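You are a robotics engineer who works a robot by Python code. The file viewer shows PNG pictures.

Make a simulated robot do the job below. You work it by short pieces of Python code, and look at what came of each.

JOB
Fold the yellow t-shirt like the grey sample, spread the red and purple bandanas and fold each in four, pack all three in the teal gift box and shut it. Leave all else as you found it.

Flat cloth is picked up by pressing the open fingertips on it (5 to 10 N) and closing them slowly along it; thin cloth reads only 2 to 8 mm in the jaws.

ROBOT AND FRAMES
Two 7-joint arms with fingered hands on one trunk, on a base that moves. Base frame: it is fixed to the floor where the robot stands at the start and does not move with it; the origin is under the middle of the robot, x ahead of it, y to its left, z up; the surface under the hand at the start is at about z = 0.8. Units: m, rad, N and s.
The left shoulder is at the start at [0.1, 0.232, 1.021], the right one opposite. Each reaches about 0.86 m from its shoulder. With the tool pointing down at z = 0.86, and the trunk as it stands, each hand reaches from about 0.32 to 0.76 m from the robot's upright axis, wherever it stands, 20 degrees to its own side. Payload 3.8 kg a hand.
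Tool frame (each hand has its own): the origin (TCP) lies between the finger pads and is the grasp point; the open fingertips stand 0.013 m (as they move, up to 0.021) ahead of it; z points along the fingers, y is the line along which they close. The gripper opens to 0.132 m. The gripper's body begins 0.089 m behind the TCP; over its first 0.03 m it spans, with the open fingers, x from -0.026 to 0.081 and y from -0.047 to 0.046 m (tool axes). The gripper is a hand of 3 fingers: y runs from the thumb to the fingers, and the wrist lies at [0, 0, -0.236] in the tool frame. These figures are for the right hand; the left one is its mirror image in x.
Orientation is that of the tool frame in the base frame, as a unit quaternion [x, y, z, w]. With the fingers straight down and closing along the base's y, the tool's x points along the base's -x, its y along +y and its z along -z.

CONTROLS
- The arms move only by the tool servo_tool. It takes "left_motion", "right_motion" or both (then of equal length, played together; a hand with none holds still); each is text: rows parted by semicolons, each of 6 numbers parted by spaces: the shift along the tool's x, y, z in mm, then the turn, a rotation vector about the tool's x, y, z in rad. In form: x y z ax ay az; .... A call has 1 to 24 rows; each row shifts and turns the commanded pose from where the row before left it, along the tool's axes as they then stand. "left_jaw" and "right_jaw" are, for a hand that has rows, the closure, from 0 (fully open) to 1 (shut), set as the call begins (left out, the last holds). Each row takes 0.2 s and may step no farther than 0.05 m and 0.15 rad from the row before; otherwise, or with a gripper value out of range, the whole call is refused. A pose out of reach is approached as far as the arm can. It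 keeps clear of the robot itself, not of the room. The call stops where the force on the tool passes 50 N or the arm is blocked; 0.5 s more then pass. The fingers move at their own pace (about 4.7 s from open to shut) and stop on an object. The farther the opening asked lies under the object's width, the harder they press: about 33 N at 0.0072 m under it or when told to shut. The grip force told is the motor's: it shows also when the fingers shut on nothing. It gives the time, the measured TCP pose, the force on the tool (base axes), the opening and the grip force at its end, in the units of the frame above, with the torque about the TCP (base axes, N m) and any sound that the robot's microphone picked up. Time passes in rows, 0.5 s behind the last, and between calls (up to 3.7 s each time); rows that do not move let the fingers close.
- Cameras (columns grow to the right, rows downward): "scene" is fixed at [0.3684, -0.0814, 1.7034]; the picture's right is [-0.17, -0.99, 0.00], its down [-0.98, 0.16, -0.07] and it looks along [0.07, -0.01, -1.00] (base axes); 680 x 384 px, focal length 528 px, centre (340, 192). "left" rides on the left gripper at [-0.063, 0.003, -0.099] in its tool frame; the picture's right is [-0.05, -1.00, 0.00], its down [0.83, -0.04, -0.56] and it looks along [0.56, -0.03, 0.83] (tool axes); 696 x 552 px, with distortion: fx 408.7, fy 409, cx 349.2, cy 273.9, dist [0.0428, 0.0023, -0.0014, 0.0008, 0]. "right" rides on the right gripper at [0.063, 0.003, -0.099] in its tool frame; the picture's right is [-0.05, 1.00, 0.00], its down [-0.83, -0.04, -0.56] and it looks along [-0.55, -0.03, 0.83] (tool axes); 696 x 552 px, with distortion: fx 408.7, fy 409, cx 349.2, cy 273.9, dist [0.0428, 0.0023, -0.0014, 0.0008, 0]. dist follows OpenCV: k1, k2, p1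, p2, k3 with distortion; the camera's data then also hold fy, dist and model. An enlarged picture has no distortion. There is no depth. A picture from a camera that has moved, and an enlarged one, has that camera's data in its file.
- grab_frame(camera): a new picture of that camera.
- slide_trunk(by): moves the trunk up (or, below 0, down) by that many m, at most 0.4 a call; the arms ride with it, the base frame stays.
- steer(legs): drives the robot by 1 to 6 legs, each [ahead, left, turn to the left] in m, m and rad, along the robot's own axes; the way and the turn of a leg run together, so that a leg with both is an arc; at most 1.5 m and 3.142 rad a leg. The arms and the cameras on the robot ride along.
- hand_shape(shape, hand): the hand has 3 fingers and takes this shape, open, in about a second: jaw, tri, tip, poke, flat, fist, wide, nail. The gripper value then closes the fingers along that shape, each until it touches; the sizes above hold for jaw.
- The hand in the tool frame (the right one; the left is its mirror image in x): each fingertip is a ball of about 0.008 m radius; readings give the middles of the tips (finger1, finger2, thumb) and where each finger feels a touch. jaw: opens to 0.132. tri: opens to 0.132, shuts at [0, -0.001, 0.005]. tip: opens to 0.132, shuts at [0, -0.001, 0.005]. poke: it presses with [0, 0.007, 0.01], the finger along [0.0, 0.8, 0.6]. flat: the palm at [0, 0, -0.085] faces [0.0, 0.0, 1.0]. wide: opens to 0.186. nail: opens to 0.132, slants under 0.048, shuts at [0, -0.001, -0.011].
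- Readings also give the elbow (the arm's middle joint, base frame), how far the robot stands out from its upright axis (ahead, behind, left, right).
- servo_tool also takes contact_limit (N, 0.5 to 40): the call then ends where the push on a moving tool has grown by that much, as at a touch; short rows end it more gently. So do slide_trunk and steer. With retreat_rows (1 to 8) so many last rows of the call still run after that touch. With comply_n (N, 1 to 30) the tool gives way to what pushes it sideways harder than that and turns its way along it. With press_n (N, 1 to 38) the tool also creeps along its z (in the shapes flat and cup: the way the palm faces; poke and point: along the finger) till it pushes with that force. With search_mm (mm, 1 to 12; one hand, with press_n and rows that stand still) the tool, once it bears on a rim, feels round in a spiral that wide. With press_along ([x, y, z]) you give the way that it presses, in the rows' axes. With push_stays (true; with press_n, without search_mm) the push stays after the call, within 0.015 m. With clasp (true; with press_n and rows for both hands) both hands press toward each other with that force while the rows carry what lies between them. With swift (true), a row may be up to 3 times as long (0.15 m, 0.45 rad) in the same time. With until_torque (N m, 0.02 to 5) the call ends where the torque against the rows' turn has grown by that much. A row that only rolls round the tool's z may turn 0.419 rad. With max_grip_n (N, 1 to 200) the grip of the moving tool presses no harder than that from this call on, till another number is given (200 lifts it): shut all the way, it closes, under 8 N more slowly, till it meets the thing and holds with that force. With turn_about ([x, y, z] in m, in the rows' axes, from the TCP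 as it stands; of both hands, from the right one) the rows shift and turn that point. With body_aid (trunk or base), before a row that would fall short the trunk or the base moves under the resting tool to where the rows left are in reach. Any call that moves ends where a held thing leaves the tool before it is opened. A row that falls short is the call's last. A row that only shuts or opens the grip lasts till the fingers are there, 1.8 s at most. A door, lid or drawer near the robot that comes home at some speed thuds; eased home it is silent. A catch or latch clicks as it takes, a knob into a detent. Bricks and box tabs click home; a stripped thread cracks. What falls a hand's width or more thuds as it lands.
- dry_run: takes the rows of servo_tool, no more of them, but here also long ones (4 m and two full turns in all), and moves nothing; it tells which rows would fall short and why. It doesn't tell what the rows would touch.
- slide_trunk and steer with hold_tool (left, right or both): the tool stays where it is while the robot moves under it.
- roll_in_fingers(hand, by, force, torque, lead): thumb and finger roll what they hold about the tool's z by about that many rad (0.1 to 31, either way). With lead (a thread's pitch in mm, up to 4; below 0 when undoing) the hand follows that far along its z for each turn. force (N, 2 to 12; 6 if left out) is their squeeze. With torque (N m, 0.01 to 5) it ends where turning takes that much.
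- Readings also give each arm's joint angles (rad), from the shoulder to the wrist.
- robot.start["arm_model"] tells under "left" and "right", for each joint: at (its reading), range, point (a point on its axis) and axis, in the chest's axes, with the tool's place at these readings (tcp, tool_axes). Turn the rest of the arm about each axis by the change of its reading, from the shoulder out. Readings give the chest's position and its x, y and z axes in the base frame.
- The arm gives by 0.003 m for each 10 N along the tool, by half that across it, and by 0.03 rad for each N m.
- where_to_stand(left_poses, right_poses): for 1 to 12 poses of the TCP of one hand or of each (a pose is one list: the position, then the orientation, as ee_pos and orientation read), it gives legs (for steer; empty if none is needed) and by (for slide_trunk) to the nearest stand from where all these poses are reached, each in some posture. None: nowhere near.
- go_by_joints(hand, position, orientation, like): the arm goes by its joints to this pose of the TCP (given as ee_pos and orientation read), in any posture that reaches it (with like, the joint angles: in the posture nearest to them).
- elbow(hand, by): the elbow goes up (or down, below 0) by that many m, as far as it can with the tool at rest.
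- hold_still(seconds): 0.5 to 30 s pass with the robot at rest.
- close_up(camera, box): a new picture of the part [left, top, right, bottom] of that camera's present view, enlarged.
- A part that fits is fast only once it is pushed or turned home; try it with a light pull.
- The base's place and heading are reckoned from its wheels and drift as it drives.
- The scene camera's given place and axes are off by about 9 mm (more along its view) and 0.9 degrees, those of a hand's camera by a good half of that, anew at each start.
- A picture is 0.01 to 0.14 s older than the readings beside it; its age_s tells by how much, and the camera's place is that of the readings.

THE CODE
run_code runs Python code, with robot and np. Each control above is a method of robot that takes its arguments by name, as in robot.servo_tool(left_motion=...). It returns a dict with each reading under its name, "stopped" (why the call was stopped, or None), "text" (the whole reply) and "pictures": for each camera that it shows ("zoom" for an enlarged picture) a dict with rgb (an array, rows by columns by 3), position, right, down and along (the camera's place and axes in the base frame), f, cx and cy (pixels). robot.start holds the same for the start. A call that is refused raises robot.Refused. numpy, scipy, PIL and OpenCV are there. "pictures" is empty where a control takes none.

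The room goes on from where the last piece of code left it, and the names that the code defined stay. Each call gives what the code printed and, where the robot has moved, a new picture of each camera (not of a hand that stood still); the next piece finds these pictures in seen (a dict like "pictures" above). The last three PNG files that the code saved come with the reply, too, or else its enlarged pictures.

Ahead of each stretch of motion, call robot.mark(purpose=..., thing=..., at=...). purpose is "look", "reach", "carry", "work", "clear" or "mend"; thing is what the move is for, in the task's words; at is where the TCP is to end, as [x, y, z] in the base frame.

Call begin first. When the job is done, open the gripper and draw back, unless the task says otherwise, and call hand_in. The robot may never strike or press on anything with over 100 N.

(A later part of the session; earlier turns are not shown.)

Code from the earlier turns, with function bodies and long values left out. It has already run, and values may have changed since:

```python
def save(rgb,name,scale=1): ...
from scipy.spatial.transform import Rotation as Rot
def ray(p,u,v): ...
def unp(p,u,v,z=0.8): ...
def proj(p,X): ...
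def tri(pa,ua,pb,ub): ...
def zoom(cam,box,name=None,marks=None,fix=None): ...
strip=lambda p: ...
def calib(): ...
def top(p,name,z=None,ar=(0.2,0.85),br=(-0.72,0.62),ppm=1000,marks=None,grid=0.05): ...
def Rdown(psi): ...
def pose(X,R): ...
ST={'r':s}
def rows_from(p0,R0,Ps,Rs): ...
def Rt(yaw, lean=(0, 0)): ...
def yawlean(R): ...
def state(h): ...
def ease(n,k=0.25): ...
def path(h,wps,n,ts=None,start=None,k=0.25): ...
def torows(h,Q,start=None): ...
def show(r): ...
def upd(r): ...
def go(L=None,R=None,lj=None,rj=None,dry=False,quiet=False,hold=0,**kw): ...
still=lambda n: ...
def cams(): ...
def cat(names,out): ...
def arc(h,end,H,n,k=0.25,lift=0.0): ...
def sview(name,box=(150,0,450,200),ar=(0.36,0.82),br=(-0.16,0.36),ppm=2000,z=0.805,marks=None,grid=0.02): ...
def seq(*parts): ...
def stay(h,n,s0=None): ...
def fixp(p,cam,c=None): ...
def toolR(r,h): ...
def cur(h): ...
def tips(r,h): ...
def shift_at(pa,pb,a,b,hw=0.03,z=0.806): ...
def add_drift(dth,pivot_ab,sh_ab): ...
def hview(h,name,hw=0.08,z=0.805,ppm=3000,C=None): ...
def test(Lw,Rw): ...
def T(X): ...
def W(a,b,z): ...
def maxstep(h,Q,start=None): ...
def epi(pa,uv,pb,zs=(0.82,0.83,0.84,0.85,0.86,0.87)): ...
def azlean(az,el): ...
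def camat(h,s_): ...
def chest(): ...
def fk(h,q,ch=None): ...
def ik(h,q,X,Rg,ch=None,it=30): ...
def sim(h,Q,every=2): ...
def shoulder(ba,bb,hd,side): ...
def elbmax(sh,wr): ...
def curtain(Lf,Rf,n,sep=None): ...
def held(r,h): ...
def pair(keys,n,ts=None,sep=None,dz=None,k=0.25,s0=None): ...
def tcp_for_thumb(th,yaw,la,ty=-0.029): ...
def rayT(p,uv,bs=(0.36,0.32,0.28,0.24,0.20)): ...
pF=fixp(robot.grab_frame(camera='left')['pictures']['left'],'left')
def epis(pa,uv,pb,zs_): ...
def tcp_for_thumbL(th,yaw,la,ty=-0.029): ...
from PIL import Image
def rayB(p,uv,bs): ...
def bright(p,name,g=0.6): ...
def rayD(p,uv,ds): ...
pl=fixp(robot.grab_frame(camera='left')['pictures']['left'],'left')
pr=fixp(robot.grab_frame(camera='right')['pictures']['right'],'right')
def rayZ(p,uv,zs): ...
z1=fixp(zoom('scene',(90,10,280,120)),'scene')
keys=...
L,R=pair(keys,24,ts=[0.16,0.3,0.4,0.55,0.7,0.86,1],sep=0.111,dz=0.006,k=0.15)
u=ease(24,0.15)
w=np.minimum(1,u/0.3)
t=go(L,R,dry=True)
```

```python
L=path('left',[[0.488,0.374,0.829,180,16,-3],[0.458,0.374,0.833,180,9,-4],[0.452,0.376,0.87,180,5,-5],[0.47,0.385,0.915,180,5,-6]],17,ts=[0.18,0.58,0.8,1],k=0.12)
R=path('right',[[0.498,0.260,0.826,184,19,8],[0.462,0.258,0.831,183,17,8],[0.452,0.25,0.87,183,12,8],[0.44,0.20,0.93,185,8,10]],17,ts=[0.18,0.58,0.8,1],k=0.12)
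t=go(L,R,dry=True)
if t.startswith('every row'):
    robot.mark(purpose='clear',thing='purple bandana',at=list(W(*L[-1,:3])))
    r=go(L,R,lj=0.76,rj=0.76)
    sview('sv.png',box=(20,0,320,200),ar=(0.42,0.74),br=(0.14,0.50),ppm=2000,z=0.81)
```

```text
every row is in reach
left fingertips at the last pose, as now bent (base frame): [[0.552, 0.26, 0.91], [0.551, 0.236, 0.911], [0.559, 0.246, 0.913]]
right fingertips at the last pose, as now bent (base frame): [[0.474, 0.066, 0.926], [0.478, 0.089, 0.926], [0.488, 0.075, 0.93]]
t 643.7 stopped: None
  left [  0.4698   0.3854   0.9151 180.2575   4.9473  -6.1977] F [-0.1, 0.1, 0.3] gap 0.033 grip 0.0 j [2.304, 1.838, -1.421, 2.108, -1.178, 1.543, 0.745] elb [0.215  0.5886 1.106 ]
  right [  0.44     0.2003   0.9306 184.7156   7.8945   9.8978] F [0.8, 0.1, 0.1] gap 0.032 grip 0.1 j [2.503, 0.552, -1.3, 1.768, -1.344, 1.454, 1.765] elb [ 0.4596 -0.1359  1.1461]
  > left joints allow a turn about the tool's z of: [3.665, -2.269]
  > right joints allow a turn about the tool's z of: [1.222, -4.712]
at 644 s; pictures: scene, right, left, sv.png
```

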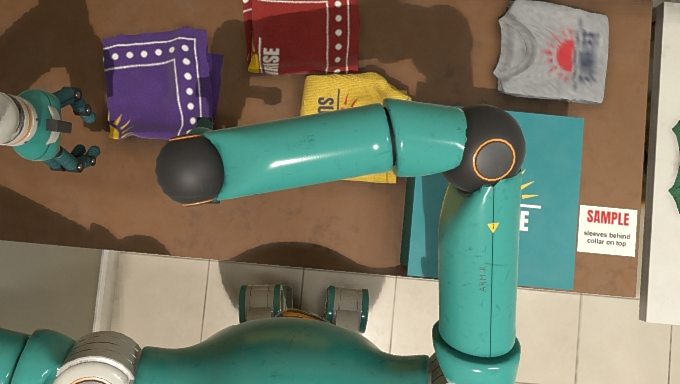

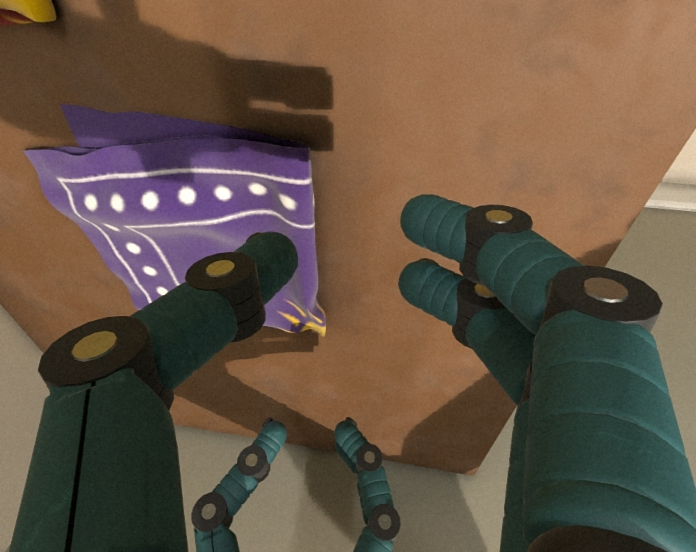

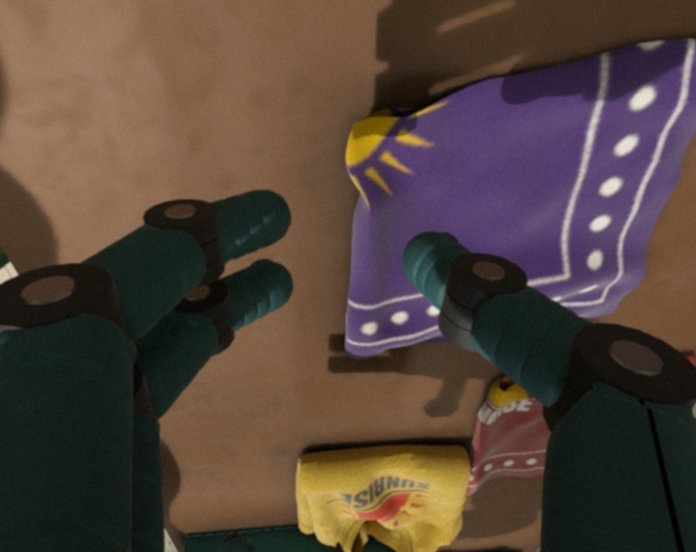

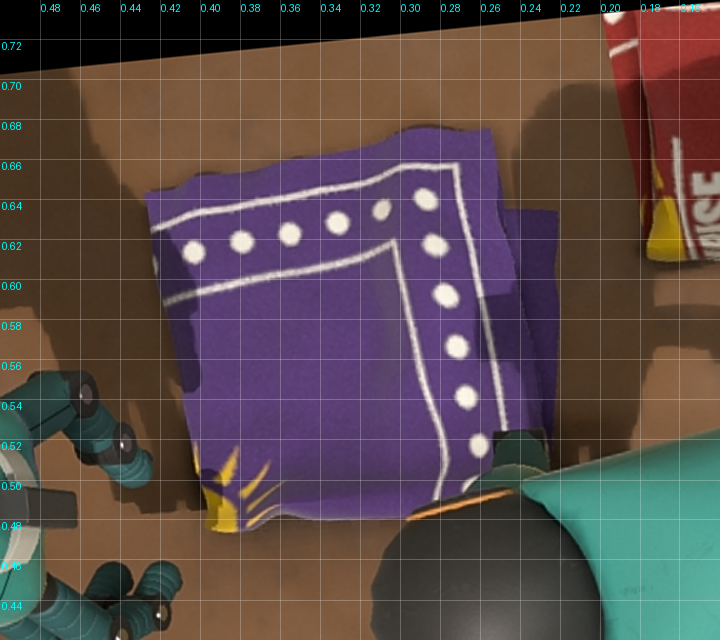

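```python
HA,HZ=0.568,0.889
def arc(th,rho): return HA-rho*np.cos(np.radians(th)),HZ+rho*np.sin(np.radians(th))
def lidpath(bb,leans,lbs,ths,rho=0.25):
    return [[arc(t,rho)[0],bb,arc(t,rho)[1],180,l,lb] for t,l,lb in zip(ths,leans,lbs)]
for bb,leans,lbs in [(-0.33,[30,25,15,10,5,0],[22,18,12,5,0,0]),(-0.33,[25,25,20,15,12,10],[25,18,12,5,0,0]),(-0.30,[22,22,20,15,10,5],[28,22,14,5,0,0])]:
    W_=[[0.42,-0.1,0.98,180,0,10],[0.33,bb,0.96,180,leans[0]-8,lbs[0]],[0.315,bb,0.893,180,leans[0],lbs[0]]]+lidpath(bb,leans[1:],lbs[1:],[20,45,70,90,110])
    Q=path('right',W_,24)
    print(bb,leans); sim('right',Q,3)
    t=robot.dry_run(right_motion=torows('right',Q))['text']; print(t.split('\n')[0]); print()
im=Image.fromarray(pF['rgb']).crop((470,0,696,190)).resize((904,760),Image.LANCZOS); im.save('oldF.png')
```

```text
-0.33 [30, 25, 15, 10, 5, 0]
0 [0.44  0.193 0.933] elb [ 0.461 -0.142  1.146] wr [0.41  0.152 1.164] q [ 2.5   0.57 -1.29  1.79 -1.33  1.46  1.76] err 0.0001
3 [0.437 0.093 0.958] elb [ 0.457 -0.242  1.145] wr [0.428 0.052 1.191] q [ 2.44  0.88 -1.2   1.98 -1.17  1.52  1.72] err 0.0
6 [ 0.424 -0.066  0.979] elb [ 0.383 -0.391  1.13 ] wr [ 0.424 -0.107  1.212] q [ 2.34  1.4  -1.06  2.21 -0.96  1.62  1.51] err 0.0001
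9 [ 0.376 -0.253  0.975] elb [ 0.116 -0.488  1.097] wr [ 0.341 -0.32   1.199] q [ 2.21  2.32 -1.06  2.36 -0.81  1.55  0.74] err 0.0
12 [ 0.317 -0.33   0.904] elb [ 0.116 -0.488  1.097] wr [ 0.356 -0.352  1.213] q [ 2.21  2.32 -1.08  2.24 -0.89  1.65  0.6 ] err 0.1498
15 [ 0.364 -0.33   1.033] elb [ 0.061 -0.478  1.079] wr [ 0.289 -0.388  1.25 ] q [ 2.28  2.49 -0.99  2.19 -0.82  1.71  0.49] err 0.0
18 [ 0.497 -0.33   1.128] elb [ 0.207 -0.416  1.216] wr [ 0.459 -0.346  1.361] q [ 0.74  2.35  0.28  1.44 -0.82  1.84  0.36] err 0.0
21 [ 0.625 -0.33   1.132] elb [ 0.342 -0.335  1.2  ] wr [ 0.596 -0.331  1.358] q [-0.23  2.56  1.15  0.71 -1.14  2.01  0.12] err 0.0193
23 [ 0.654 -0.33   1.124] elb [ 0.356 -0.335  1.184] wr [ 0.609 -0.331  1.343] q [-0.36  2.56  1.37  0.68 -1.28  2.01  0.12] err 0.036
right hand would fall short: row 18, 19, 20, 21, 22, 23, 24 (row 18: joint 1, 3, 6 at its end (1 is at the shoulder); short by 0.018 m and 0.035 rad; another posture of the arm reaches the last pose; with body_aid the robot looks for a place from which the rows are in reach)

-0.33 [25, 25, 20, 15, 12, 10]
0 [0.44  0.193 0.933] elb [ 0.461 -0.142  1.146] wr [0.41  0.152 1.164] q [ 2.5   0.57 -1.29  1.79 -1.33  1.46  1.76] err 0.0001
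3 [0.437 0.093 0.958] elb [ 0.457 -0.242  1.145] wr [0.428 0.052 1.191] q [ 2.44  0.88 -1.2   1.98 -1.17  1.52  1.72] err 0.0
6 [ 0.424 -0.066  0.979] elb [ 0.383 -0.391  1.13 ] wr [ 0.424 -0.107  1.212] q [ 2.34  1.4  -1.06  2.21 -0.96  1.62  1.51] err 0.0001
9 [ 0.376 -0.253  0.975] elb [ 0.119 -0.488  1.099] wr [ 0.351 -0.326  1.198] q [ 2.19  2.31 -1.07  2.33 -0.78  1.56  0.72] err 0.0
12 [ 0.317 -0.33   0.904] elb [ 0.12  -0.488  1.098] wr [ 0.37  -0.369  1.21 ] q [ 2.19  2.31 -1.12  2.18 -0.84  1.66  0.54] err 0.144
15 [ 0.364 -0.33   1.033] elb [ 0.048 -0.475  1.07 ] wr [ 0.275 -0.387  1.244] q [ 2.32  2.54 -1.    2.23 -0.84  1.67  0.48] err 0.0
18 [ 0.497 -0.33   1.128] elb [ 0.193 -0.429  1.206] wr [ 0.438 -0.346  1.356] q [ 0.88  2.31  0.2   1.54 -0.87  1.77  0.4 ] err 0.0
21 [ 0.625 -0.33   1.132] elb [ 0.323 -0.339  1.216] wr [ 0.582 -0.33   1.365] q [-0.07  2.56  0.88  0.8  -0.98  1.85  0.12] err 0.0
23 [ 0.654 -0.33   1.124] elb [ 0.359 -0.336  1.18 ] wr [ 0.603 -0.33   1.353] q [-0.41  2.56  1.57  0.68 -1.43  1.98  0.13] err 0.0076
right hand would fall short: row 19, 20, 21, 22, 23, 24 (row 19: joint 3, 6 at its end (1 is at the shoulder); short by 0.054 m and 0.07 rad; another posture of the arm reaches the last pose; with body_aid the robot looks for a place from which the rows are in reach)

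-0.3 [22, 22, 20, 15, 10, 5]
0 [0.44  0.193 0.933] elb [ 0.461 -0.141  1.146] wr [0.41  0.153 1.164] q [ 2.5   0.57 -1.29  1.79 -1.33  1.46  1.76] err 0.0001
3 [0.437 0.095 0.958] elb [ 0.458 -0.24   1.145] wr [0.428 0.054 1.191] q [ 2.44  0.87 -1.2   1.98 -1.17  1.52  1.72] err 0.0
6 [ 0.425 -0.059  0.979] elb [ 0.387 -0.386  1.131] wr [ 0.425 -0.1    1.212] q [ 2.35  1.37 -1.07  2.21 -0.97  1.62  1.52] err 0.0
9 [ 0.374 -0.237  0.974] elb [ 0.125 -0.488  1.1  ] wr [ 0.352 -0.319  1.195] q [ 2.18  2.29 -1.06  2.35 -0.75  1.53  0.75] err 0.0
12 [ 0.315 -0.3    0.894] elb [ 0.126 -0.488  1.099] wr [ 0.37  -0.35   1.201] q [ 2.18  2.29 -1.11  2.24 -0.8   1.62  0.6 ] err 0.1423
15 [ 0.369 -0.3    1.04 ] elb [ 0.069 -0.481  1.079] wr [ 0.286 -0.366  1.251] q [ 2.3   2.46 -0.95  2.24 -0.79  1.65  0.59] err 0.0
18 [ 0.501 -0.3    1.129] elb [ 0.201 -0.417  1.216] wr [ 0.444 -0.315  1.358] q [ 0.78  2.34  0.31  1.55 -0.84  1.75  0.46] err 0.0
21 [ 0.626 -0.3    1.132] elb [ 0.337 -0.342  1.2  ] wr [ 0.586 -0.302  1.361] q [-0.22  2.53  1.23  0.85 -1.16  1.95  0.25] err 0.011
23 [ 0.654 -0.3    1.124] elb [ 0.351 -0.342  1.184] wr [ 0.6   -0.305  1.345] q [-0.35  2.53  1.43  0.82 -1.28  1.95  0.25] err 0.0269
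right hand would fall short: row 18, 22, 23, 24 (row 18: joint 6 at its end (1 is at the shoulder); short by 0.008 m and 0.017 rad; another posture of the arm reaches the last pose; with body_aid the robot looks for a place from which the rows are in reach)
at 644 s; pictures: scene, oldF.png
```

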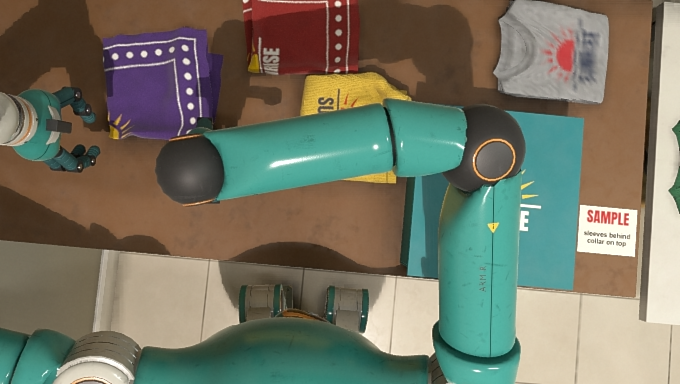

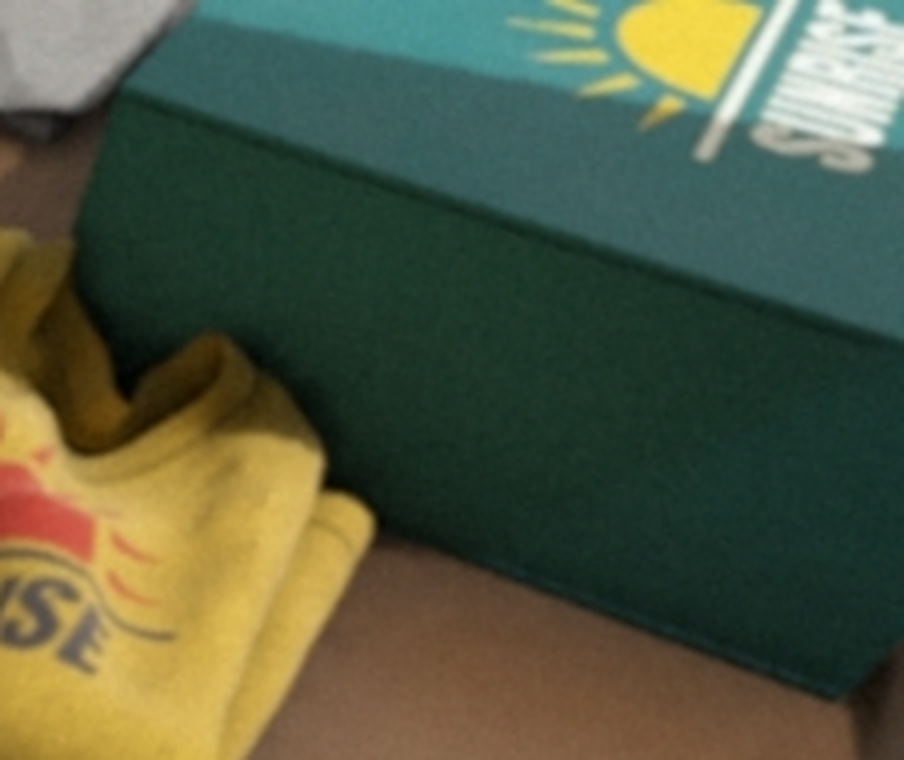

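```python
def WR(M): return np.stack([W(*M[:,i])-W(0,0,0) for i in range(3)],1)
def pose6(p,zdir,ydir,yaw_ref):
    z=np.array(zdir,float); z/=np.linalg.norm(z); y=np.array(ydir,float); y-=z*(y@z); y/=np.linalg.norm(y); x=np.cross(y,z)
    yw,la,lb=yawlean(WR(np.stack([x,y,z],1))); yw=yaw_ref+(yw-yaw_ref+180)%360-180
    return [*p,yw,la,lb]
def lidpose(th,rho,bb,psi,tilt,da=0,db=0,off=0):
    t=np.radians(th); n=np.array([np.sin(t),0,np.cos(t)]); rad=np.array([np.cos(t),0,-np.sin(t)])
    z=np.cos(np.radians(tilt))*(np.cos(np.radians(psi))*np.array([0,-1,0])+np.sin(np.radians(psi))*rad)-np.sin(np.radians(tilt))*n
    a,zz=arc(th,rho); p=np.array([a+da,bb+db,zz])+off*n
    return pose6(p,z,-n,150)
print(W(0,0,0))
for da,db,psi0 in [(0,0,15),(0.055,0,25),(0.09,0.0,35),(0.09,0.04,35)]:
    W_=[lidpose(0,0.33,-0.05,psi0-15,40,da+0.05,db,0.06),lidpose(0,0.275,-0.16,psi0,28,da,db,0.01)]+[lidpose(t,0.25,-0.15,ps,ti,da,db) for t,ps,ti in [(20,psi0,20),(45,35,8),(70,35,0),(90,35,0),(112,35,-10)]]
    Q=path('left',W_,24)
    print(da,db,np.round(W_,2)[[1,-2]]); sim('left',Q,3)
    t=robot.dry_run(left_motion=torows('left',Q))['text']; print(t.split('\n')[0]); print()
```

```text
[0. 0. 0.]
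0 0 [[  0.29  -0.16   0.9  105.    16.05 -59.89]
 [  0.57  -0.15   1.14 180.     0.   -55.  ]]
0 [0.465 0.379 0.917] elb [0.212 0.589 1.106] wr [0.445 0.407 1.15 ] q [ 2.31  1.84 -1.42  2.13 -1.16  1.54  0.7 ] err 0.0001
3 [0.4   0.291 0.933] elb [0.207 0.589 1.111] wr [0.39  0.357 1.16 ] q [ 2.37  1.85 -1.34  2.34 -0.96  1.43  0.29] err 0.0
6 [0.324 0.143 0.946] elb [0.425 0.409 0.908] wr [0.335 0.263 1.154] q [ 1.61  0.69 -0.02  2.51 -1.12  1.99  0.68] err 0.0108
9 [ 0.289 -0.013  0.949] elb [0.429 0.243 0.867] wr [0.305 0.146 1.122] q [ 1.65  0.18 -0.35  2.51 -1.71  1.96  0.59] err 0.0164
12 [ 0.296 -0.159  0.904] elb [0.337 0.19  0.766] wr [0.245 0.045 1.011] q [ 1.32 -0.06 -0.92  2.44 -2.74  1.68  0.52] err 0.0
15 [ 0.363 -0.15   1.029] elb [0.36  0.109 0.85 ] wr [0.309 0.052 1.139] q [ 1.62 -0.29 -0.39  2.24 -2.54  1.99  0.86] err 0.0
18 [ 0.485 -0.15   1.124] elb [0.413 0.118 0.963] wr [0.439 0.044 1.252] q [ 2.02 -0.17  0.    1.7  -2.36  1.95  1.21] err 0.0
21 [ 0.627 -0.15   1.131] elb [0.426 0.149 1.086] wr [0.637 0.042 1.269] q [ 2.37  0.01  0.27  0.63 -2.25  1.73  1.06] err 0.0
23 [ 0.662 -0.15   1.121] elb [0.408 0.162 1.154] wr [0.663 0.046 1.256] q [ 2.57  0.09  0.34  0.11 -2.28  1.55  0.92] err 0.0122
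left hand would fall short: row 7, 8, 9, 10, 11, 12, 13, 14, 15, 16, 17, 18, 19, 20, 21, 22, 23, 24 (row 7: joint 4 at its end (1 is at the shoulder); short by 0.038 m and 0.122 rad; no clear posture reaches the last pose from here; it does with the base 0.071 m ahead and -0.071 to the left; it does with the tool turned by [-0.157, -0.087, 0.192] rad about the base axes; with body_aid the robot looks for a place from which the rows are in reach)

0.055 0 [[  0.35  -0.16   0.9  115.    26.2  -56.19]
 [  0.62  -0.15   1.14 180.     0.   -55.  ]]
0 [0.466 0.379 0.917] elb [0.212 0.589 1.106] wr [0.446 0.408 1.15 ] q [ 2.31  1.84 -1.42  2.12 -1.16  1.53  0.71] err 0.0001
3 [0.421 0.286 0.933] elb [0.213 0.587 1.111] wr [0.4   0.359 1.157] q [ 2.35  1.83 -1.35  2.32 -1.    1.37  0.35] err 0.0
6 [0.369 0.137 0.946] elb [0.364 0.522 0.987] wr [0.345 0.268 1.142] q [ 1.64  1.18 -0.29  2.51 -1.21  1.5   0.52] err 0.0002
9 [ 0.344 -0.013  0.949] elb [0.424 0.259 0.852] wr [0.318 0.156 1.112] q [ 1.6   0.21 -0.33  2.51 -1.87  2.    0.57] err 0.0034
12 [ 0.348 -0.16   0.899] elb [0.377 0.206 0.8  ] wr [0.26  0.029 1.01 ] q [ 1.47  0.04 -0.95  2.37 -2.8   1.67  0.68] err 0.0001
15 [ 0.422 -0.15   1.035] elb [0.398 0.146 0.872] wr [0.354 0.045 1.15 ] q [ 1.71 -0.13 -0.36  2.12 -2.46  1.86  0.92] err 0.0
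18 [ 0.556 -0.15   1.129] elb [0.423 0.13  0.988] wr [0.518 0.044 1.259] q [ 2.09 -0.12  0.1   1.4  -2.34  1.85  1.04] err 0.0
21 [ 0.685 -0.15   1.13 ] elb [0.415 0.164 1.14 ] wr [0.668 0.053 1.255] q [ 2.52  0.08  0.47  0.21 -2.42  1.54  0.83] err 0.024
23 [ 0.717 -0.15   1.121] elb [0.42  0.166 1.131] wr [0.678 0.06  1.238] q [ 2.52  0.05  0.91  0.21 -2.86  1.52  0.86] err 0.0427
left hand would fall short: row 8, 9, 10, 11, 12, 13, 14, 15, 16, 17, 18, 19, 20, 21, 22, 23, 24 (row 8: joint 4, 6 at its end (1 is at the shoulder); short by 0.035 m and 0.087 rad; no clear posture reaches the last pose from here; it does with the base 0.141 m ahead and -0.141 to the left; it does with the tool turned by [-0.297, -0.192, 0.384] rad about the base axes; with body_aid the robot looks for a place from which the rows are in reach)

0.09 0.0 [[  0.38  -0.16   0.9  125.    35.56 -50.79]
 [  0.66  -0.15   1.14 180.     0.   -55.  ]]
0 [0.467 0.378 0.917] elb [0.213 0.589 1.106] wr [0.447 0.407 1.15 ] q [ 2.31  1.84 -1.42  2.12 -1.16  1.53  0.71] err 0.0001
3 [0.434 0.278 0.933] elb [0.223 0.585 1.112] wr [0.411 0.356 1.155] q [ 2.34  1.8  -1.36  2.29 -1.01  1.34  0.42] err 0.0
6 [0.395 0.125 0.946] elb [0.303 0.552 1.104] wr [0.36  0.26  1.137] q [ 2.18  1.53 -1.05  2.5  -1.16  1.01  0.45] err 0.0
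9 [ 0.378 -0.023  0.949] elb [0.431 0.28  0.863] wr [0.322 0.144 1.106] q [ 1.62  0.29 -0.42  2.49 -2.01  1.93  0.66] err 0.0
12 [ 0.383 -0.16   0.899] elb [0.438 0.225 0.896] wr [0.263 0.011 1.01 ] q [ 1.8   0.2  -1.11  2.31 -2.76  1.62  1.13] err 0.0
15 [ 0.465 -0.15   1.047] elb [0.453 0.231 0.942] wr [0.389 0.04  1.164] q [ 1.89  0.22 -0.53  2.01 -2.21  1.56  1.17] err 0.0001
18 [ 0.602 -0.15   1.132] elb [0.452 0.199 1.037] wr [0.573 0.044 1.263] q [ 2.18  0.18 -0.24  1.14 -1.91  1.55  1.07] err 0.0
21 [ 0.723 -0.15   1.13 ] elb [0.428 0.215 1.15 ] wr [0.67  0.064 1.24 ] q [ 2.58  0.37 -1.57  0.5  -0.39  1.14  0.83] err 0.0529
23 [ 0.752 -0.15   1.121] elb [0.437 0.219 1.13 ] wr [0.679 0.071 1.225] q [ 2.5   0.37 -1.32  0.5  -0.66  1.13  0.97] err 0.0706
left hand would fall short: row 9, 10, 11, 12, 13, 14, 15, 16, 17, 18, 19, 20, 21, 22, 23, 24 (row 9: the arm would meet the other arm; short by 0.023 m and 0.052 rad; no clear posture reaches the last pose from here; it does with the base 0.141 m ahead and -0.141 to the left; with body_aid the robot looks for a place from which the rows are in reach)

0.09 0.04 [[  0.38  -0.12   0.9  125.    35.56 -50.79]
 [  0.66  -0.11   1.14 180.     0.   -55.  ]]
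0 [0.467 0.379 0.917] elb [0.212 0.589 1.106] wr [0.447 0.408 1.15 ] q [ 2.31  1.84 -1.42  2.12 -1.16  1.53  0.71] err 0.0001
3 [0.434 0.293 0.933] elb [0.211 0.588 1.109] wr [0.411 0.371 1.155] q [ 2.34  1.84 -1.36  2.27 -1.    1.35  0.36] err 0.0
6 [0.395 0.155 0.946] elb [0.266 0.572 1.103] wr [0.36  0.29  1.137] q [ 2.13  1.66 -1.03  2.5  -1.07  1.01  0.3 ] err 0.0
9 [0.378 0.016 0.949] elb [0.428 0.301 0.858] wr [0.334 0.178 1.114] q [ 1.58  0.34 -0.28  2.5  -1.87  1.98  0.61] err 0.0114
12 [ 0.383 -0.12   0.899] elb [0.416 0.245 0.842] wr [0.263 0.051 1.01 ] q [ 1.61  0.21 -1.    2.44 -2.8   1.72  0.94] err 0.0
15 [ 0.465 -0.11   1.047] elb [0.438 0.216 0.902] wr [0.389 0.08  1.164] q [ 1.78  0.13 -0.35  2.1  -2.25  1.76  1.04] err 0.0001
18 [ 0.602 -0.11   1.132] elb [0.451 0.194 1.013] wr [0.573 0.084 1.263] q [ 2.11  0.12 -0.03  1.24 -2.06  1.73  1.04] err 0.0
21 [ 0.723 -0.11   1.13 ] elb [0.427 0.166 1.109] wr [0.684 0.098 1.246] q [ 2.45  0.03  0.88  0.42 -2.83  1.67  0.78] err 0.0408
23 [ 0.752 -0.11   1.121] elb [0.43  0.168 1.103] wr [0.689 0.101 1.236] q [ 2.43  0.04  0.86  0.42 -2.83  1.63  0.86] err 0.0588
left hand would fall short: row 8, 9, 10, 11, 12, 13, 14, 15, 16, 17, 18, 19, 20, 21, 22, 23, 24 (row 8: joint 4, 6 at its end (1 is at the shoulder); short by 0.01 m and 0.035 rad; no clear posture reaches the last pose from here; it does with the base 0.141 m ahead and -0.141 to the left; with body_aid the robot looks for a place from which the rows are in reach)
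at 644 s; pictures: scene
```

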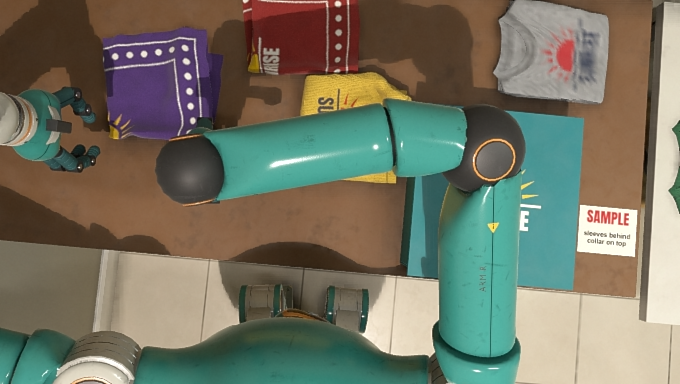

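```python
def P7(s): return [*map(float,W(*s[:3])),*map(float,Rot.from_matrix(Rt(s[3],s[4:6])).as_quat())]
lidR=[[0.315,-0.33,0.893,180,30,22]]+lidpath(-0.33,[25,15,10,5,5],[18,12,5,0,0],[20,45,70,90,110])
boxL=[[0.535,-0.18,1.0,180,25,-10],[0.46,-0.18,0.91,180,18,-10],[0.385,-0.18,0.84,180,10,-8]]
boxR=[[0.535,-0.295,1.0,180,25,5],[0.46,-0.295,0.91,180,18,5],[0.385,-0.295,0.84,180,10,5]]
print(robot.where_to_stand(right_poses=[P7(s) for s in lidR])['text'])
print(robot.where_to_stand(left_poses=[P7(s) for s in boxL],right_poses=[P7(s) for s in boxR])['text'])
print(robot.where_to_stand(left_poses=[P7(s) for s in boxL],right_poses=[P7(s) for s in boxR+lidR])['text'])
# chest model
c,Rc=chest(); print(T(c),Rc.round(2)); 
for h in ('left','right'): print(h,T(fk(h,np.array(ST['r'][h+'_joint angles']))[2]).round(3))
```

```text
legs: [[0.15, 0.075, 0.0]]
by: 0.1
legs: [[-0.075, -0.15, 0.0]]
by: 0.1
legs: []
by: 0.1
[0.107  0.0513 1.0068] [[ 0.83  0.21  0.52]
 [-0.18  0.98 -0.11]
 [-0.53  0.    0.85]]
left [[0.114 0.226 0.996]
 [0.141 0.286 1.016]
 [0.154 0.379 1.04 ]
 [0.213 0.589 1.106]
 [0.3   0.547 1.127]
 [0.449 0.411 1.149]
 [0.454 0.405 1.095]]
right [[ 0.134 -0.121  0.996]
 [ 0.166 -0.178  1.019]
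 [ 0.255 -0.174  1.057]
 [ 0.461 -0.135  1.146]
 [ 0.462 -0.036  1.159]
 [ 0.409  0.159  1.161]
 [ 0.416  0.169  1.108]]
at 644 s; pictures: scene
```

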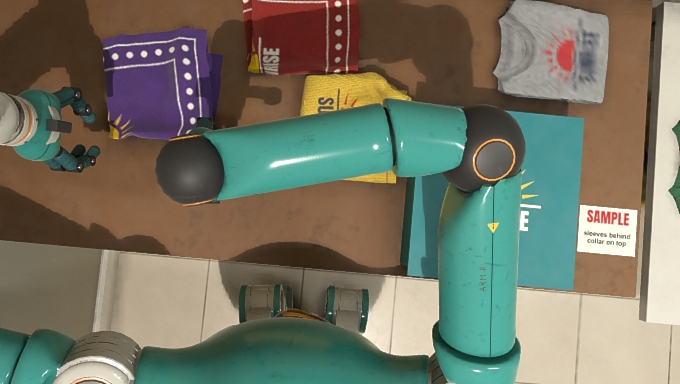

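```python
robot.mark(purpose='reach',thing='teal gift box lid',at=list(W(0.44,0.20,1.03)))
r=robot.slide_trunk(by=0.1); upd(r); show(r)
c,Rc=chest(); print(T(c),Rc.round(2),r['trunk travel left (down, up)'],r['robot x, y, heading']); 
for h in ('left','right'): print(h,T(fk(h,np.array(ST['r'][h+'_joint angles']))[2]).round(3)[[1,3,5]])
```

```text
t 645.5 stopped: None
  left [  0.471    0.3865   1.014  180.4186   5.1395  -6.3296] F [0.5, 0.2, 0.5] gap 0.033 grip 0.0 j [1.517, 1.67, -0.719, 2.012, -1.239, 1.649, 0.763] elb [0.2224 0.5874 1.175 ]
  right [  0.4409   0.2007   1.0291 184.7156   7.67     9.7767] F [1.0, -0.1, -0.6] gap 0.032 grip 0.0 j [2.257, 0.494, -1.197, 1.7, -1.415, 1.529, 1.707] elb [ 0.4461 -0.1364  1.2222]
[0.0851 0.0503 1.1061] [[ 0.9   0.21  0.39]
 [-0.19  0.98 -0.08]
 [-0.39 -0.    0.92]] [-0.406, 0.076] [0.0658, 0.0316, -0.214]
left [[0.116 0.29  1.107]
 [0.22  0.589 1.174]
 [0.45  0.412 1.248]]
right [[ 0.143 -0.18   1.121]
 [ 0.448 -0.134  1.222]
 [ 0.41   0.16   1.26 ]]
at 646 s; pictures: scene, right, left
```

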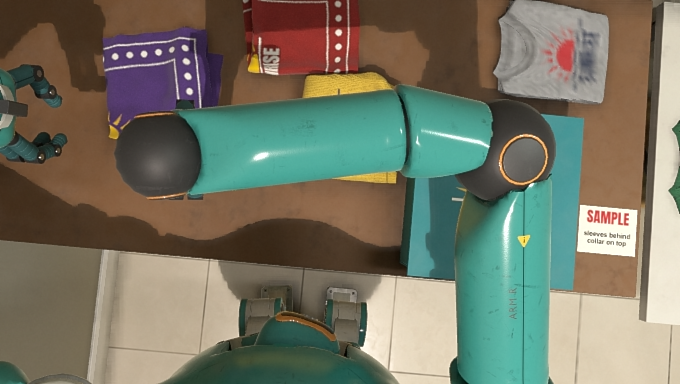

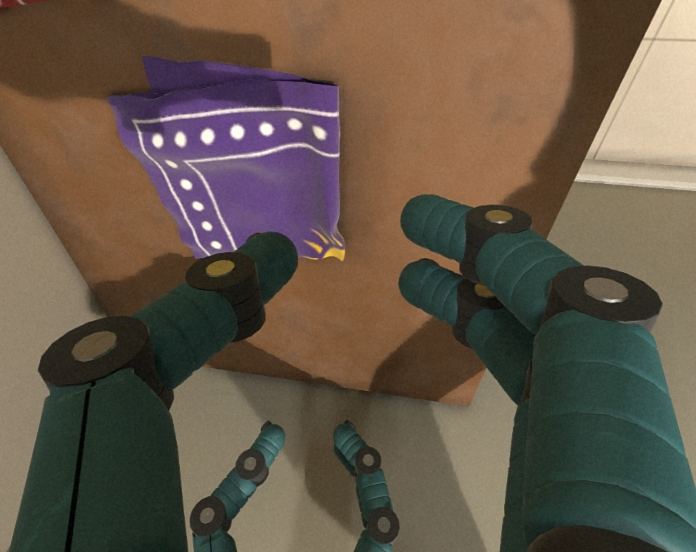

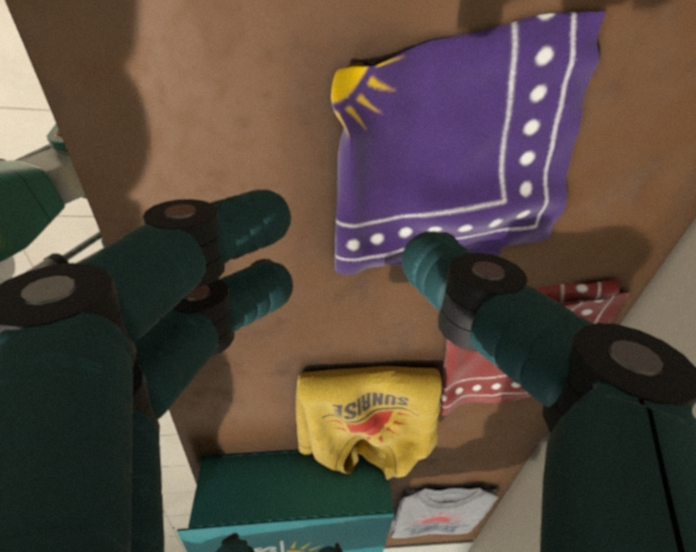

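```python
for bb,leans,lbs in [(-0.335,[28,25,20,15,12,12],[24,20,14,8,4,0]),(-0.335,[22,22,18,12,8,8],[30,24,14,8,4,0])]:
    W_=[[0.43,-0.1,1.0,180,0,10],[0.33,bb,0.96,180,leans[0]-8,lbs[0]],[0.315,bb,0.893,180,leans[0],lbs[0]]]+lidpath(bb,leans[1:],lbs[1:],[20,45,70,90,110])
    Q=path('right',W_,24)
    print(bb,leans); sim('right',Q,2)
    t=robot.dry_run(right_motion=torows('right',Q))['text']; print(t.split('\n')[0]); print()
L=path('left',[[0.52,0.1,1.08,180,22,-12],[0.535,-0.18,1.08,180,25,-15]]+[[0.535,-0.18,1.0,180,25,-15],[0.46,-0.18,0.91,180,18,-15],[0.385,-0.18,0.84,180,10,-15]],24,ts=[0.25,0.5,0.6,0.8,1])
R=path('right',[[0.52,-0.015,1.08,180,22,6],[0.535,-0.295,1.08,180,25,5]]+boxR,24,ts=[0.25,0.5,0.6,0.8,1])
sim('left',L,3); sim('right',R,3); t=go(L,R,dry=True)
```

```text
-0.335 [28, 25, 20, 15, 12, 12]
0 [0.441 0.193 1.029] elb [ 0.449 -0.141  1.221] wr [0.412 0.153 1.26 ] q [ 2.25  0.52 -1.19  1.72 -1.41  1.53  1.71] err 0.0001
2 [0.44  0.136 1.025] elb [ 0.454 -0.198  1.211] wr [0.425 0.096 1.257] q [ 2.18  0.68 -1.16  1.87 -1.35  1.54  1.7 ] err 0.0
4 [0.438 0.039 1.016] elb [ 0.436 -0.296  1.196] wr [ 0.434 -0.002  1.249] q [ 2.06  0.97 -1.09  2.08 -1.26  1.54  1.65] err 0.0
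6 [ 0.432 -0.07   1.004] elb [ 0.373 -0.4    1.186] wr [ 0.432 -0.111  1.236] q [ 1.91  1.34 -1.01  2.25 -1.18  1.53  1.46] err 0.0001
8 [ 0.409 -0.191  0.992] elb [ 0.215 -0.483  1.21 ] wr [ 0.397 -0.245  1.221] q [ 1.67  1.91 -0.94  2.39 -1.07  1.34  1.  ] err 0.0
10 [ 0.355 -0.309  0.976] elb [ 0.093 -0.475  1.241] wr [ 0.371 -0.376  1.191] q [ 1.6   2.31 -1.24  2.3  -0.9   1.15  0.32] err 0.0533
12 [ 0.317 -0.335  0.908] elb [ 0.093 -0.475  1.241] wr [ 0.372 -0.38   1.192] q [ 1.6   2.31 -1.24  2.28 -0.96  1.15  0.31] err 0.1386
14 [ 0.335 -0.335  0.981] elb [ 0.093 -0.475  1.241] wr [ 0.372 -0.38   1.192] q [ 1.6   2.31 -1.24  2.28 -0.97  1.11  0.31] err 0.1038
16 [ 0.399 -0.335  1.073] elb [ 0.031 -0.453  1.249] wr [ 0.32  -0.389  1.289] q [ 1.68  2.51 -1.03  2.24 -0.85  1.26  0.29] err 0.0
18 [ 0.496 -0.335  1.128] elb [ 0.196 -0.482  1.222] wr [ 0.437 -0.365  1.355] q [ 1.47  1.96 -0.52  1.83 -1.1   1.7   0.54] err 0.0
20 [ 0.592 -0.335  1.138] elb [ 0.314 -0.443  1.202] wr [ 0.542 -0.347  1.369] q [ 1.88  1.56 -0.81  1.47 -1.43  1.94  0.49] err 0.0001
22 [ 0.646 -0.335  1.126] elb [ 0.355 -0.412  1.199] wr [ 0.597 -0.336  1.358] q [ 1.93  1.4  -0.87  1.26 -1.59  1.93  0.38] err 0.0
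23 [ 0.654 -0.335  1.124] elb [ 0.36  -0.408  1.198] wr [ 0.604 -0.335  1.355] q [ 1.94  1.38 -0.88  1.23 -1.61  1.93  0.37] err 0.0002
every row is in reach

-0.335 [22, 22, 18, 12, 8, 8]
0 [0.441 0.193 1.029] elb [ 0.449 -0.141  1.221] wr [0.411 0.153 1.26 ] q [ 2.25  0.52 -1.19  1.72 -1.41  1.53  1.71] err 0.0001
2 [0.44  0.136 1.025] elb [ 0.454 -0.198  1.212] wr [0.423 0.096 1.257] q [ 2.18  0.68 -1.16  1.87 -1.35  1.54  1.71] err 0.0
4 [0.438 0.039 1.016] elb [ 0.436 -0.296  1.197] wr [ 0.433 -0.002  1.249] q [ 2.06  0.97 -1.1   2.08 -1.27  1.54  1.65] err 0.0
6 [ 0.432 -0.07   1.004] elb [ 0.373 -0.4    1.186] wr [ 0.432 -0.111  1.236] q [ 1.91  1.34 -1.01  2.26 -1.18  1.53  1.46] err 0.0001
8 [ 0.409 -0.191  0.992] elb [ 0.213 -0.483  1.21 ] wr [ 0.401 -0.251  1.22 ] q [ 1.66  1.91 -0.94  2.37 -1.04  1.33  0.97] err 0.0
10 [ 0.355 -0.309  0.976] elb [ 0.03  -0.453  1.248] wr [ 0.32  -0.415  1.184] q [ 1.63  2.52 -1.38  2.33 -0.73  1.1   0.05] err 0.0001
12 [ 0.317 -0.335  0.908] elb [ 0.053 -0.438  1.286] wr [ 0.26  -0.46   1.072] q [ 1.25  2.52 -1.7   2.33 -0.34  0.63 -0.79] err 0.0302
14 [ 0.335 -0.335  0.981] elb [ 0.047 -0.44   1.281] wr [ 0.325 -0.436  1.17 ] q [ 1.38  2.52 -1.32  2.26 -0.61  0.92 -0.2 ] err 0.0593
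16 [ 0.399 -0.335  1.073] elb [ 0.094 -0.499  1.143] wr [ 0.328 -0.388  1.292] q [ 2.58  2.35 -1.58  2.23 -1.12  1.67  0.56] err 0.0001
18 [ 0.496 -0.335  1.128] elb [ 0.21  -0.48   1.222] wr [ 0.45  -0.365  1.357] q [ 2.54  1.91 -1.59  1.82 -1.15  1.77  0.55] err 0.0001
20 [ 0.592 -0.335  1.138] elb [ 0.295 -0.431  1.258] wr [ 0.559 -0.347  1.372] q [ 2.47  1.59 -1.64  1.4  -1.22  1.78  0.41] err 0.0
22 [ 0.646 -0.335  1.126] elb [ 0.338 -0.397  1.262] wr [ 0.613 -0.336  1.36 ] q [ 2.41  1.42 -1.67  1.17 -1.26  1.74  0.31] err 0.0
23 [ 0.654 -0.335  1.124] elb [ 0.343 -0.393  1.262] wr [ 0.62  -0.335  1.358] q [ 2.4   1.4  -1.67  1.14 -1.27  1.73  0.29] err 0.0001
every row is in reach

0 [0.473 0.379 1.017] elb [0.224 0.588 1.173] wr [0.449 0.406 1.25 ] q [ 1.53  1.66 -0.72  2.02 -1.24  1.65  0.79] err 0.0001
3 [0.495 0.274 1.051] elb [0.3   0.55  1.165] wr [0.439 0.31  1.277] q [ 1.73  1.4  -0.72  2.09 -1.35  1.68  1.11] err 0.0
6 [0.52  0.105 1.08 ] elb [0.402 0.428 1.182] wr [0.432 0.153 1.294] q [ 1.99  0.93 -0.87  2.   -1.59  1.69  1.47] err 0.0001
9 [ 0.532 -0.106  1.08 ] elb [0.427 0.237 1.202] wr [ 0.435 -0.05   1.288] q [ 2.22  0.36 -1.04  1.52 -1.78  1.6   1.58] err 0.0001
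12 [ 0.535 -0.18   1.047] elb [0.412 0.171 1.189] wr [ 0.436 -0.121  1.253] q [ 2.24  0.15 -1.1   1.28 -1.86  1.51  1.56] err 0.0
15 [ 0.505 -0.18   0.949] elb [0.423 0.178 1.135] wr [ 0.417 -0.12   1.159] q [ 2.09  0.13 -1.21  1.44 -1.95  1.44  1.7 ] err 0.0
18 [ 0.439 -0.18   0.889] elb [0.422 0.176 1.098] wr [ 0.375 -0.12   1.108] q [ 1.99  0.1  -1.26  1.57 -1.97  1.43  1.84] err 0.0
21 [ 0.395 -0.18   0.848] elb [0.417 0.172 1.07 ] wr [ 0.35  -0.119  1.072] q [ 1.91  0.06 -1.31  1.62 -1.98  1.41  1.92] err 0.0
23 [ 0.385 -0.18   0.84 ] elb [0.416 0.171 1.064] wr [ 0.344 -0.119  1.065] q [ 1.89  0.05 -1.32  1.63 -1.98  1.4   1.93] err 0.0
0 [0.444 0.196 1.031] elb [ 0.448 -0.138  1.224] wr [0.41  0.156 1.262] q [ 2.26  0.51 -1.2   1.71 -1.42  1.53  1.71] err 0.0
3 [0.481 0.124 1.057] elb [ 0.444 -0.203  1.239] wr [0.421 0.092 1.283] q [ 2.26  0.72 -1.19  1.85 -1.45  1.59  1.69] err 0.0
6 [ 0.52  -0.011  1.08 ] elb [ 0.407 -0.327  1.238] wr [ 0.431 -0.035  1.298] q [ 2.2   1.11 -1.14  2.07 -1.46  1.61  1.54] err 0.0
9 [ 0.532 -0.218  1.08 ] elb [ 0.259 -0.467  1.216] wr [ 0.434 -0.238  1.294] q [ 1.98  1.76 -1.05  2.16 -1.38  1.48  0.99] err 0.0001
12 [ 0.535 -0.295  1.047] elb [ 0.194 -0.486  1.214] wr [ 0.435 -0.315  1.26 ] q [ 1.86  1.97 -1.14  2.13 -1.37  1.3   0.73] err 0.0
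15 [ 0.505 -0.295  0.949] elb [ 0.176 -0.488  1.213] wr [ 0.416 -0.315  1.166] q [ 1.7   2.04 -1.29  2.3  -1.52  1.05  0.8 ] err 0.0
18 [ 0.439 -0.295  0.889] elb [ 0.153 -0.488  1.218] wr [ 0.374 -0.315  1.115] q [ 1.6   2.11 -1.4   2.45 -1.6   0.95  0.84] err 0.0
21 [ 0.395 -0.295  0.848] elb [ 0.16  -0.474  1.248] wr [ 0.349 -0.316  1.079] q [ 1.03  2.16 -1.04  2.51 -1.64  0.77  0.89] err 0.0
23 [ 0.385 -0.295  0.84 ] elb [ 0.172 -0.461  1.269] wr [ 0.344 -0.316  1.072] q [ 0.73  2.21 -0.81  2.51 -1.63  0.66  0.91] err 0.0002
every row is in reach
left fingertips at the last pose, as now bent (base frame): [[0.301, -0.259, 0.827], [0.295, -0.281, 0.833], [0.345, -0.282, 0.839]]
right fingertips at the last pose, as now bent (base frame): [[0.267, -0.391, 0.83], [0.273, -0.368, 0.833], [0.316, -0.393, 0.841]]
at 646 s; pictures: scene
```

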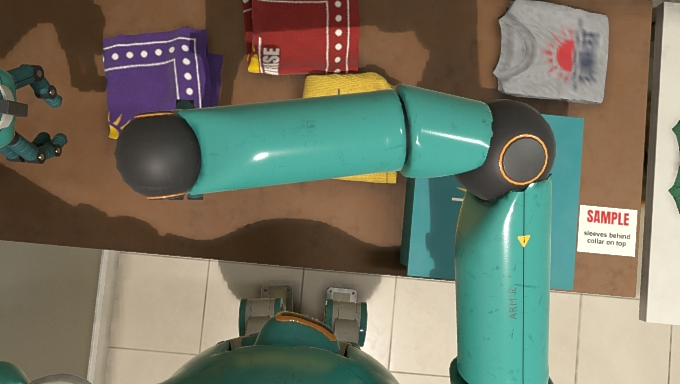

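```python
def tipsat(s,sp=0.067):
    Rm=Rt(s[3],s[4:6]); return np.array([np.array(s[:3])+T(Rm@np.array(v)) for v in ([0.012,sp/2,0.005],[-0.012,sp/2,0.005],[0,-sp/2,0.004])])
hov=[0.311,-0.338,0.918,177,26,27]
print(tipsat(hov).round(3))
Q=path('right',[[0.43,-0.1,1.0,180,2,12],[0.37,-0.30,0.975,178,12,24],hov],24)
print(maxstep('right',Q))
t=go(R=Q,dry=True)
if t.startswith('every row'):
    robot.mark(purpose='reach',thing='teal gift box lid',at=list(W(*hov[:3])))
    r=go(R=Q,rj=0.62)
    print(T(tips(r,'right')).round(3))
```

```text
[[ 0.283 -0.341  0.895]
 [ 0.282 -0.32   0.906]
 [ 0.343 -0.341  0.928]]
(np.float64(34.09658194013001), np.float64(0.06968744506724292))
every row is in reach
right fingertips at the last pose, as now bent (base frame): [[0.189, -0.407, 0.899], [0.193, -0.387, 0.91], [0.231, -0.416, 0.925]]
t 651.3 stopped: None
  left [  0.4701   0.3862   1.0152 180.4186   5.3001  -6.3071] F [-0.2, 0.2, 0.2] gap 0.033 grip 0.1 j [1.517, 1.672, -0.721, 2.014, -1.241, 1.646, 0.763] elb [0.2213 0.588  1.1761]
  right [  0.3099  -0.338    0.9179 176.8556  25.9861  26.8537] F [0.7, 0.1, -0.1] gap 0.0496 grip 0.0 j [-0.253, 0.682, 1.218, 2.443, -1.342, 1.751, 0.293] elb [-0.0249 -0.422   0.9182]
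  > right joints allow a turn about the tool's z of: [2.793, -3.316]
[[ 0.283 -0.341  0.894]
 [ 0.282 -0.319  0.906]
 [ 0.342 -0.341  0.927]]
at 651 s; pictures: scene, right
```

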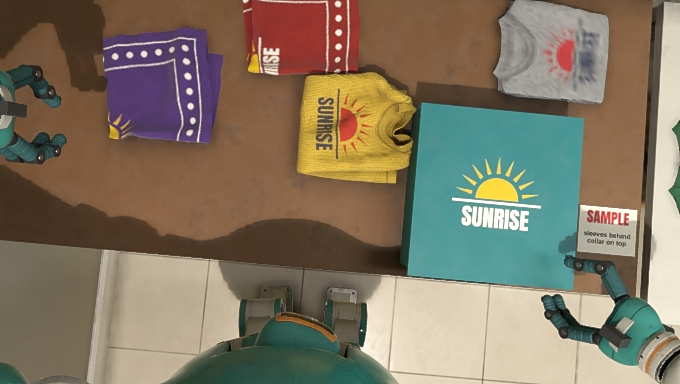

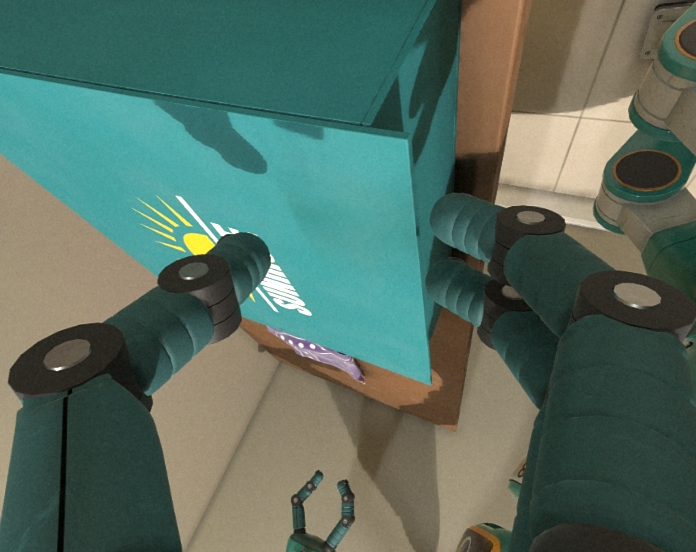

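```python
pr=fixp(robot.grab_frame(camera='right')['pictures']['right'],'right'); ps=fixp(robot.grab_frame(camera='scene')['pictures']['scene'],'scene')
z1=fixp(zoom('right',(340,60,520,203)),'right'); bright(z1,'z1.png',0.7)
z2=fixp(zoom('right',(340,190,600,396)),'right'); bright(z2,'z2.png',0.7)
z3=fixp(zoom('scene',(380,80,680,330)),'scene'); bright(z3,'z3.png',1)
for uv in [(407,140),(431,383),(0,72),(365,128)]: rayZ(pr,uv,[0.886,0.89,0.894])
for uv in [(573,291),(408,276),(583,118),(421,103)]: rayZ(ps,uv,[0.886,0.89,0.894])
print(proj(pr,tips(r,'right')))
for uv in [(458,150),(458,60),(458,0)]: rayZ(pr,uv,[0.80])
```

```text
(407, 140) [[0.301, -0.352, 0.886], [0.299, -0.356, 0.89], [0.298, -0.36, 0.894]]
(431, 383) [[0.301, -0.088, 0.886], [0.3, -0.104, 0.89], [0.298, -0.121, 0.894]]
(0, 72) [[0.473, -0.357, 0.886], [0.463, -0.361, 0.89], [0.453, -0.365, 0.894]]
(365, 128) [[0.313, -0.355, 0.886], [0.311, -0.359, 0.89], [0.309, -0.363, 0.894]]
(573, 291) [[0.298, -0.37, 0.886], [0.298, -0.368, 0.89], [0.299, -0.366, 0.894]]
(408, 276) [[0.298, -0.114, 0.886], [0.298, -0.114, 0.89], [0.298, -0.113, 0.894]]
(583, 118) [[0.568, -0.367, 0.886], [0.567, -0.365, 0.89], [0.566, -0.363, 0.894]]
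(421, 103) [[0.567, -0.111, 0.886], [0.566, -0.111, 0.89], [0.565, -0.11, 0.894]]
[[461.552  199.5261]
 [453.0771 272.8164]
 [236.5954 248.7559]]
(458, 150) [[0.307, -0.263, 0.8]]
(458, 60) [[0.309, -0.316, 0.8]]
(458, 0) [[0.31, -0.341, 0.8]]
at 651 s; pictures: z1.png, z2.png, z3.png
```

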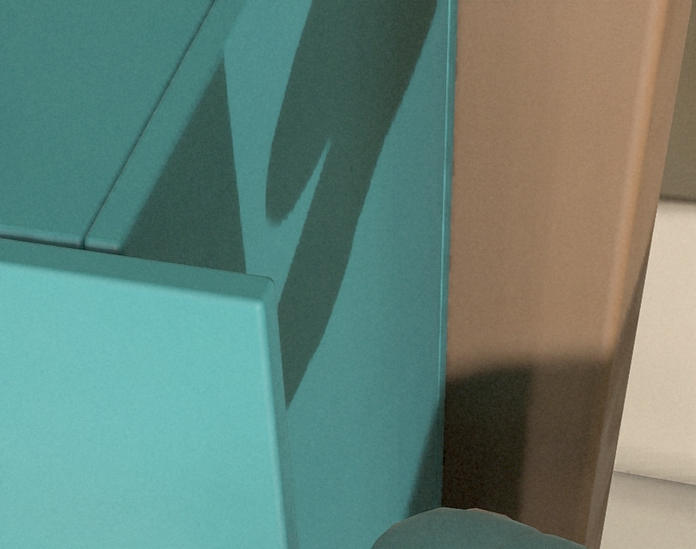

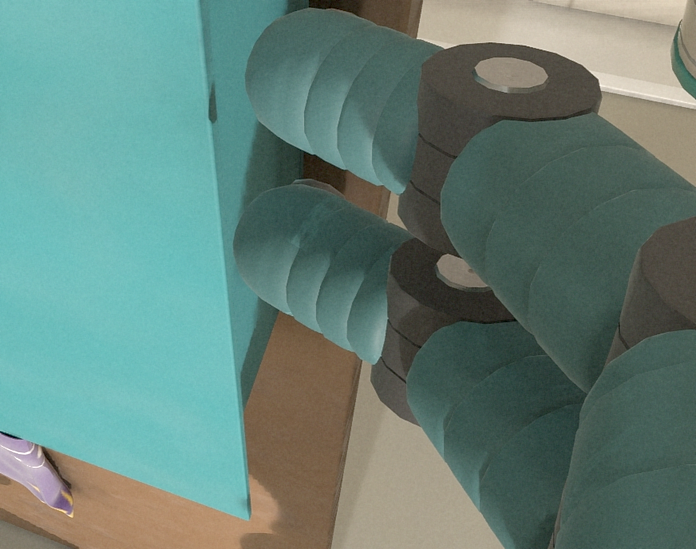

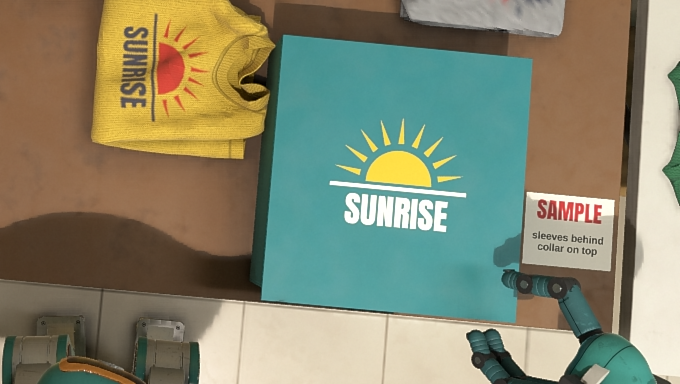

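```python
def pose_for_finger(F,yaw,la,sp):
    s=[0,0,0,yaw,*la]; return [*(np.array(F)-tipsat(s,sp)[1]),yaw,*la]
sp=0.075
w1=pose_for_finger((0.285,-0.314,0.877),176,(31,28),sp); w2=pose_for_finger((0.3010,-0.314,0.874),176,(31,28),sp)
print(tipsat(w2,sp).round(3))
Q=path('right',[w1,w2],9,ts=[0.55,1])
t=go(R=Q,dry=True)
if t.startswith('every row'):
    robot.mark(purpose='reach',thing='teal gift box lid',at=list(W(*w2[:3])))
    r=go(R=Q,rj=0.56)
    print(T(tips(r,'right')).round(3))
    z1=fixp(zoom('right',(340,90,600,296)),'right'); bright(z1,'z1.png',0.7)
```

```text
[[ 0.303 -0.335  0.862]
 [ 0.301 -0.314  0.874]
 [ 0.366 -0.339  0.904]]
every row is in reach
right fingertips at the last pose, as now bent (base frame): [[0.206, -0.405, 0.865], [0.21, -0.384, 0.877], [0.26, -0.422, 0.903]]
t 653.4 stopped: None
  left [  0.4701   0.3861   1.0152 180.4186   5.3001  -6.3071] F [0.1, 0.1, 0.1] gap 0.033 grip 0.0 j [1.513, 1.672, -0.723, 2.014, -1.243, 1.644, 0.761] elb [0.221  0.588  1.1769]
  right [  0.3313  -0.3336   0.8901 176.2331  31.156   28.4056] F [0.2, -0.2, 0.0] gap 0.0576 grip 0.1 j [-0.262, 0.595, 1.094, 2.431, -1.456, 1.616, 0.187] elb [-0.0359 -0.4002  0.9019]
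  > right_touch: [[0.0125, 0.0301, 0.0088], -, -]
  > right joints allow a turn about the tool's z of: [2.793, -3.142]
[[ 0.303 -0.335  0.864]
 [ 0.302 -0.314  0.875]
 [ 0.367 -0.338  0.905]]
at 653 s; pictures: scene, right, z1.png
```

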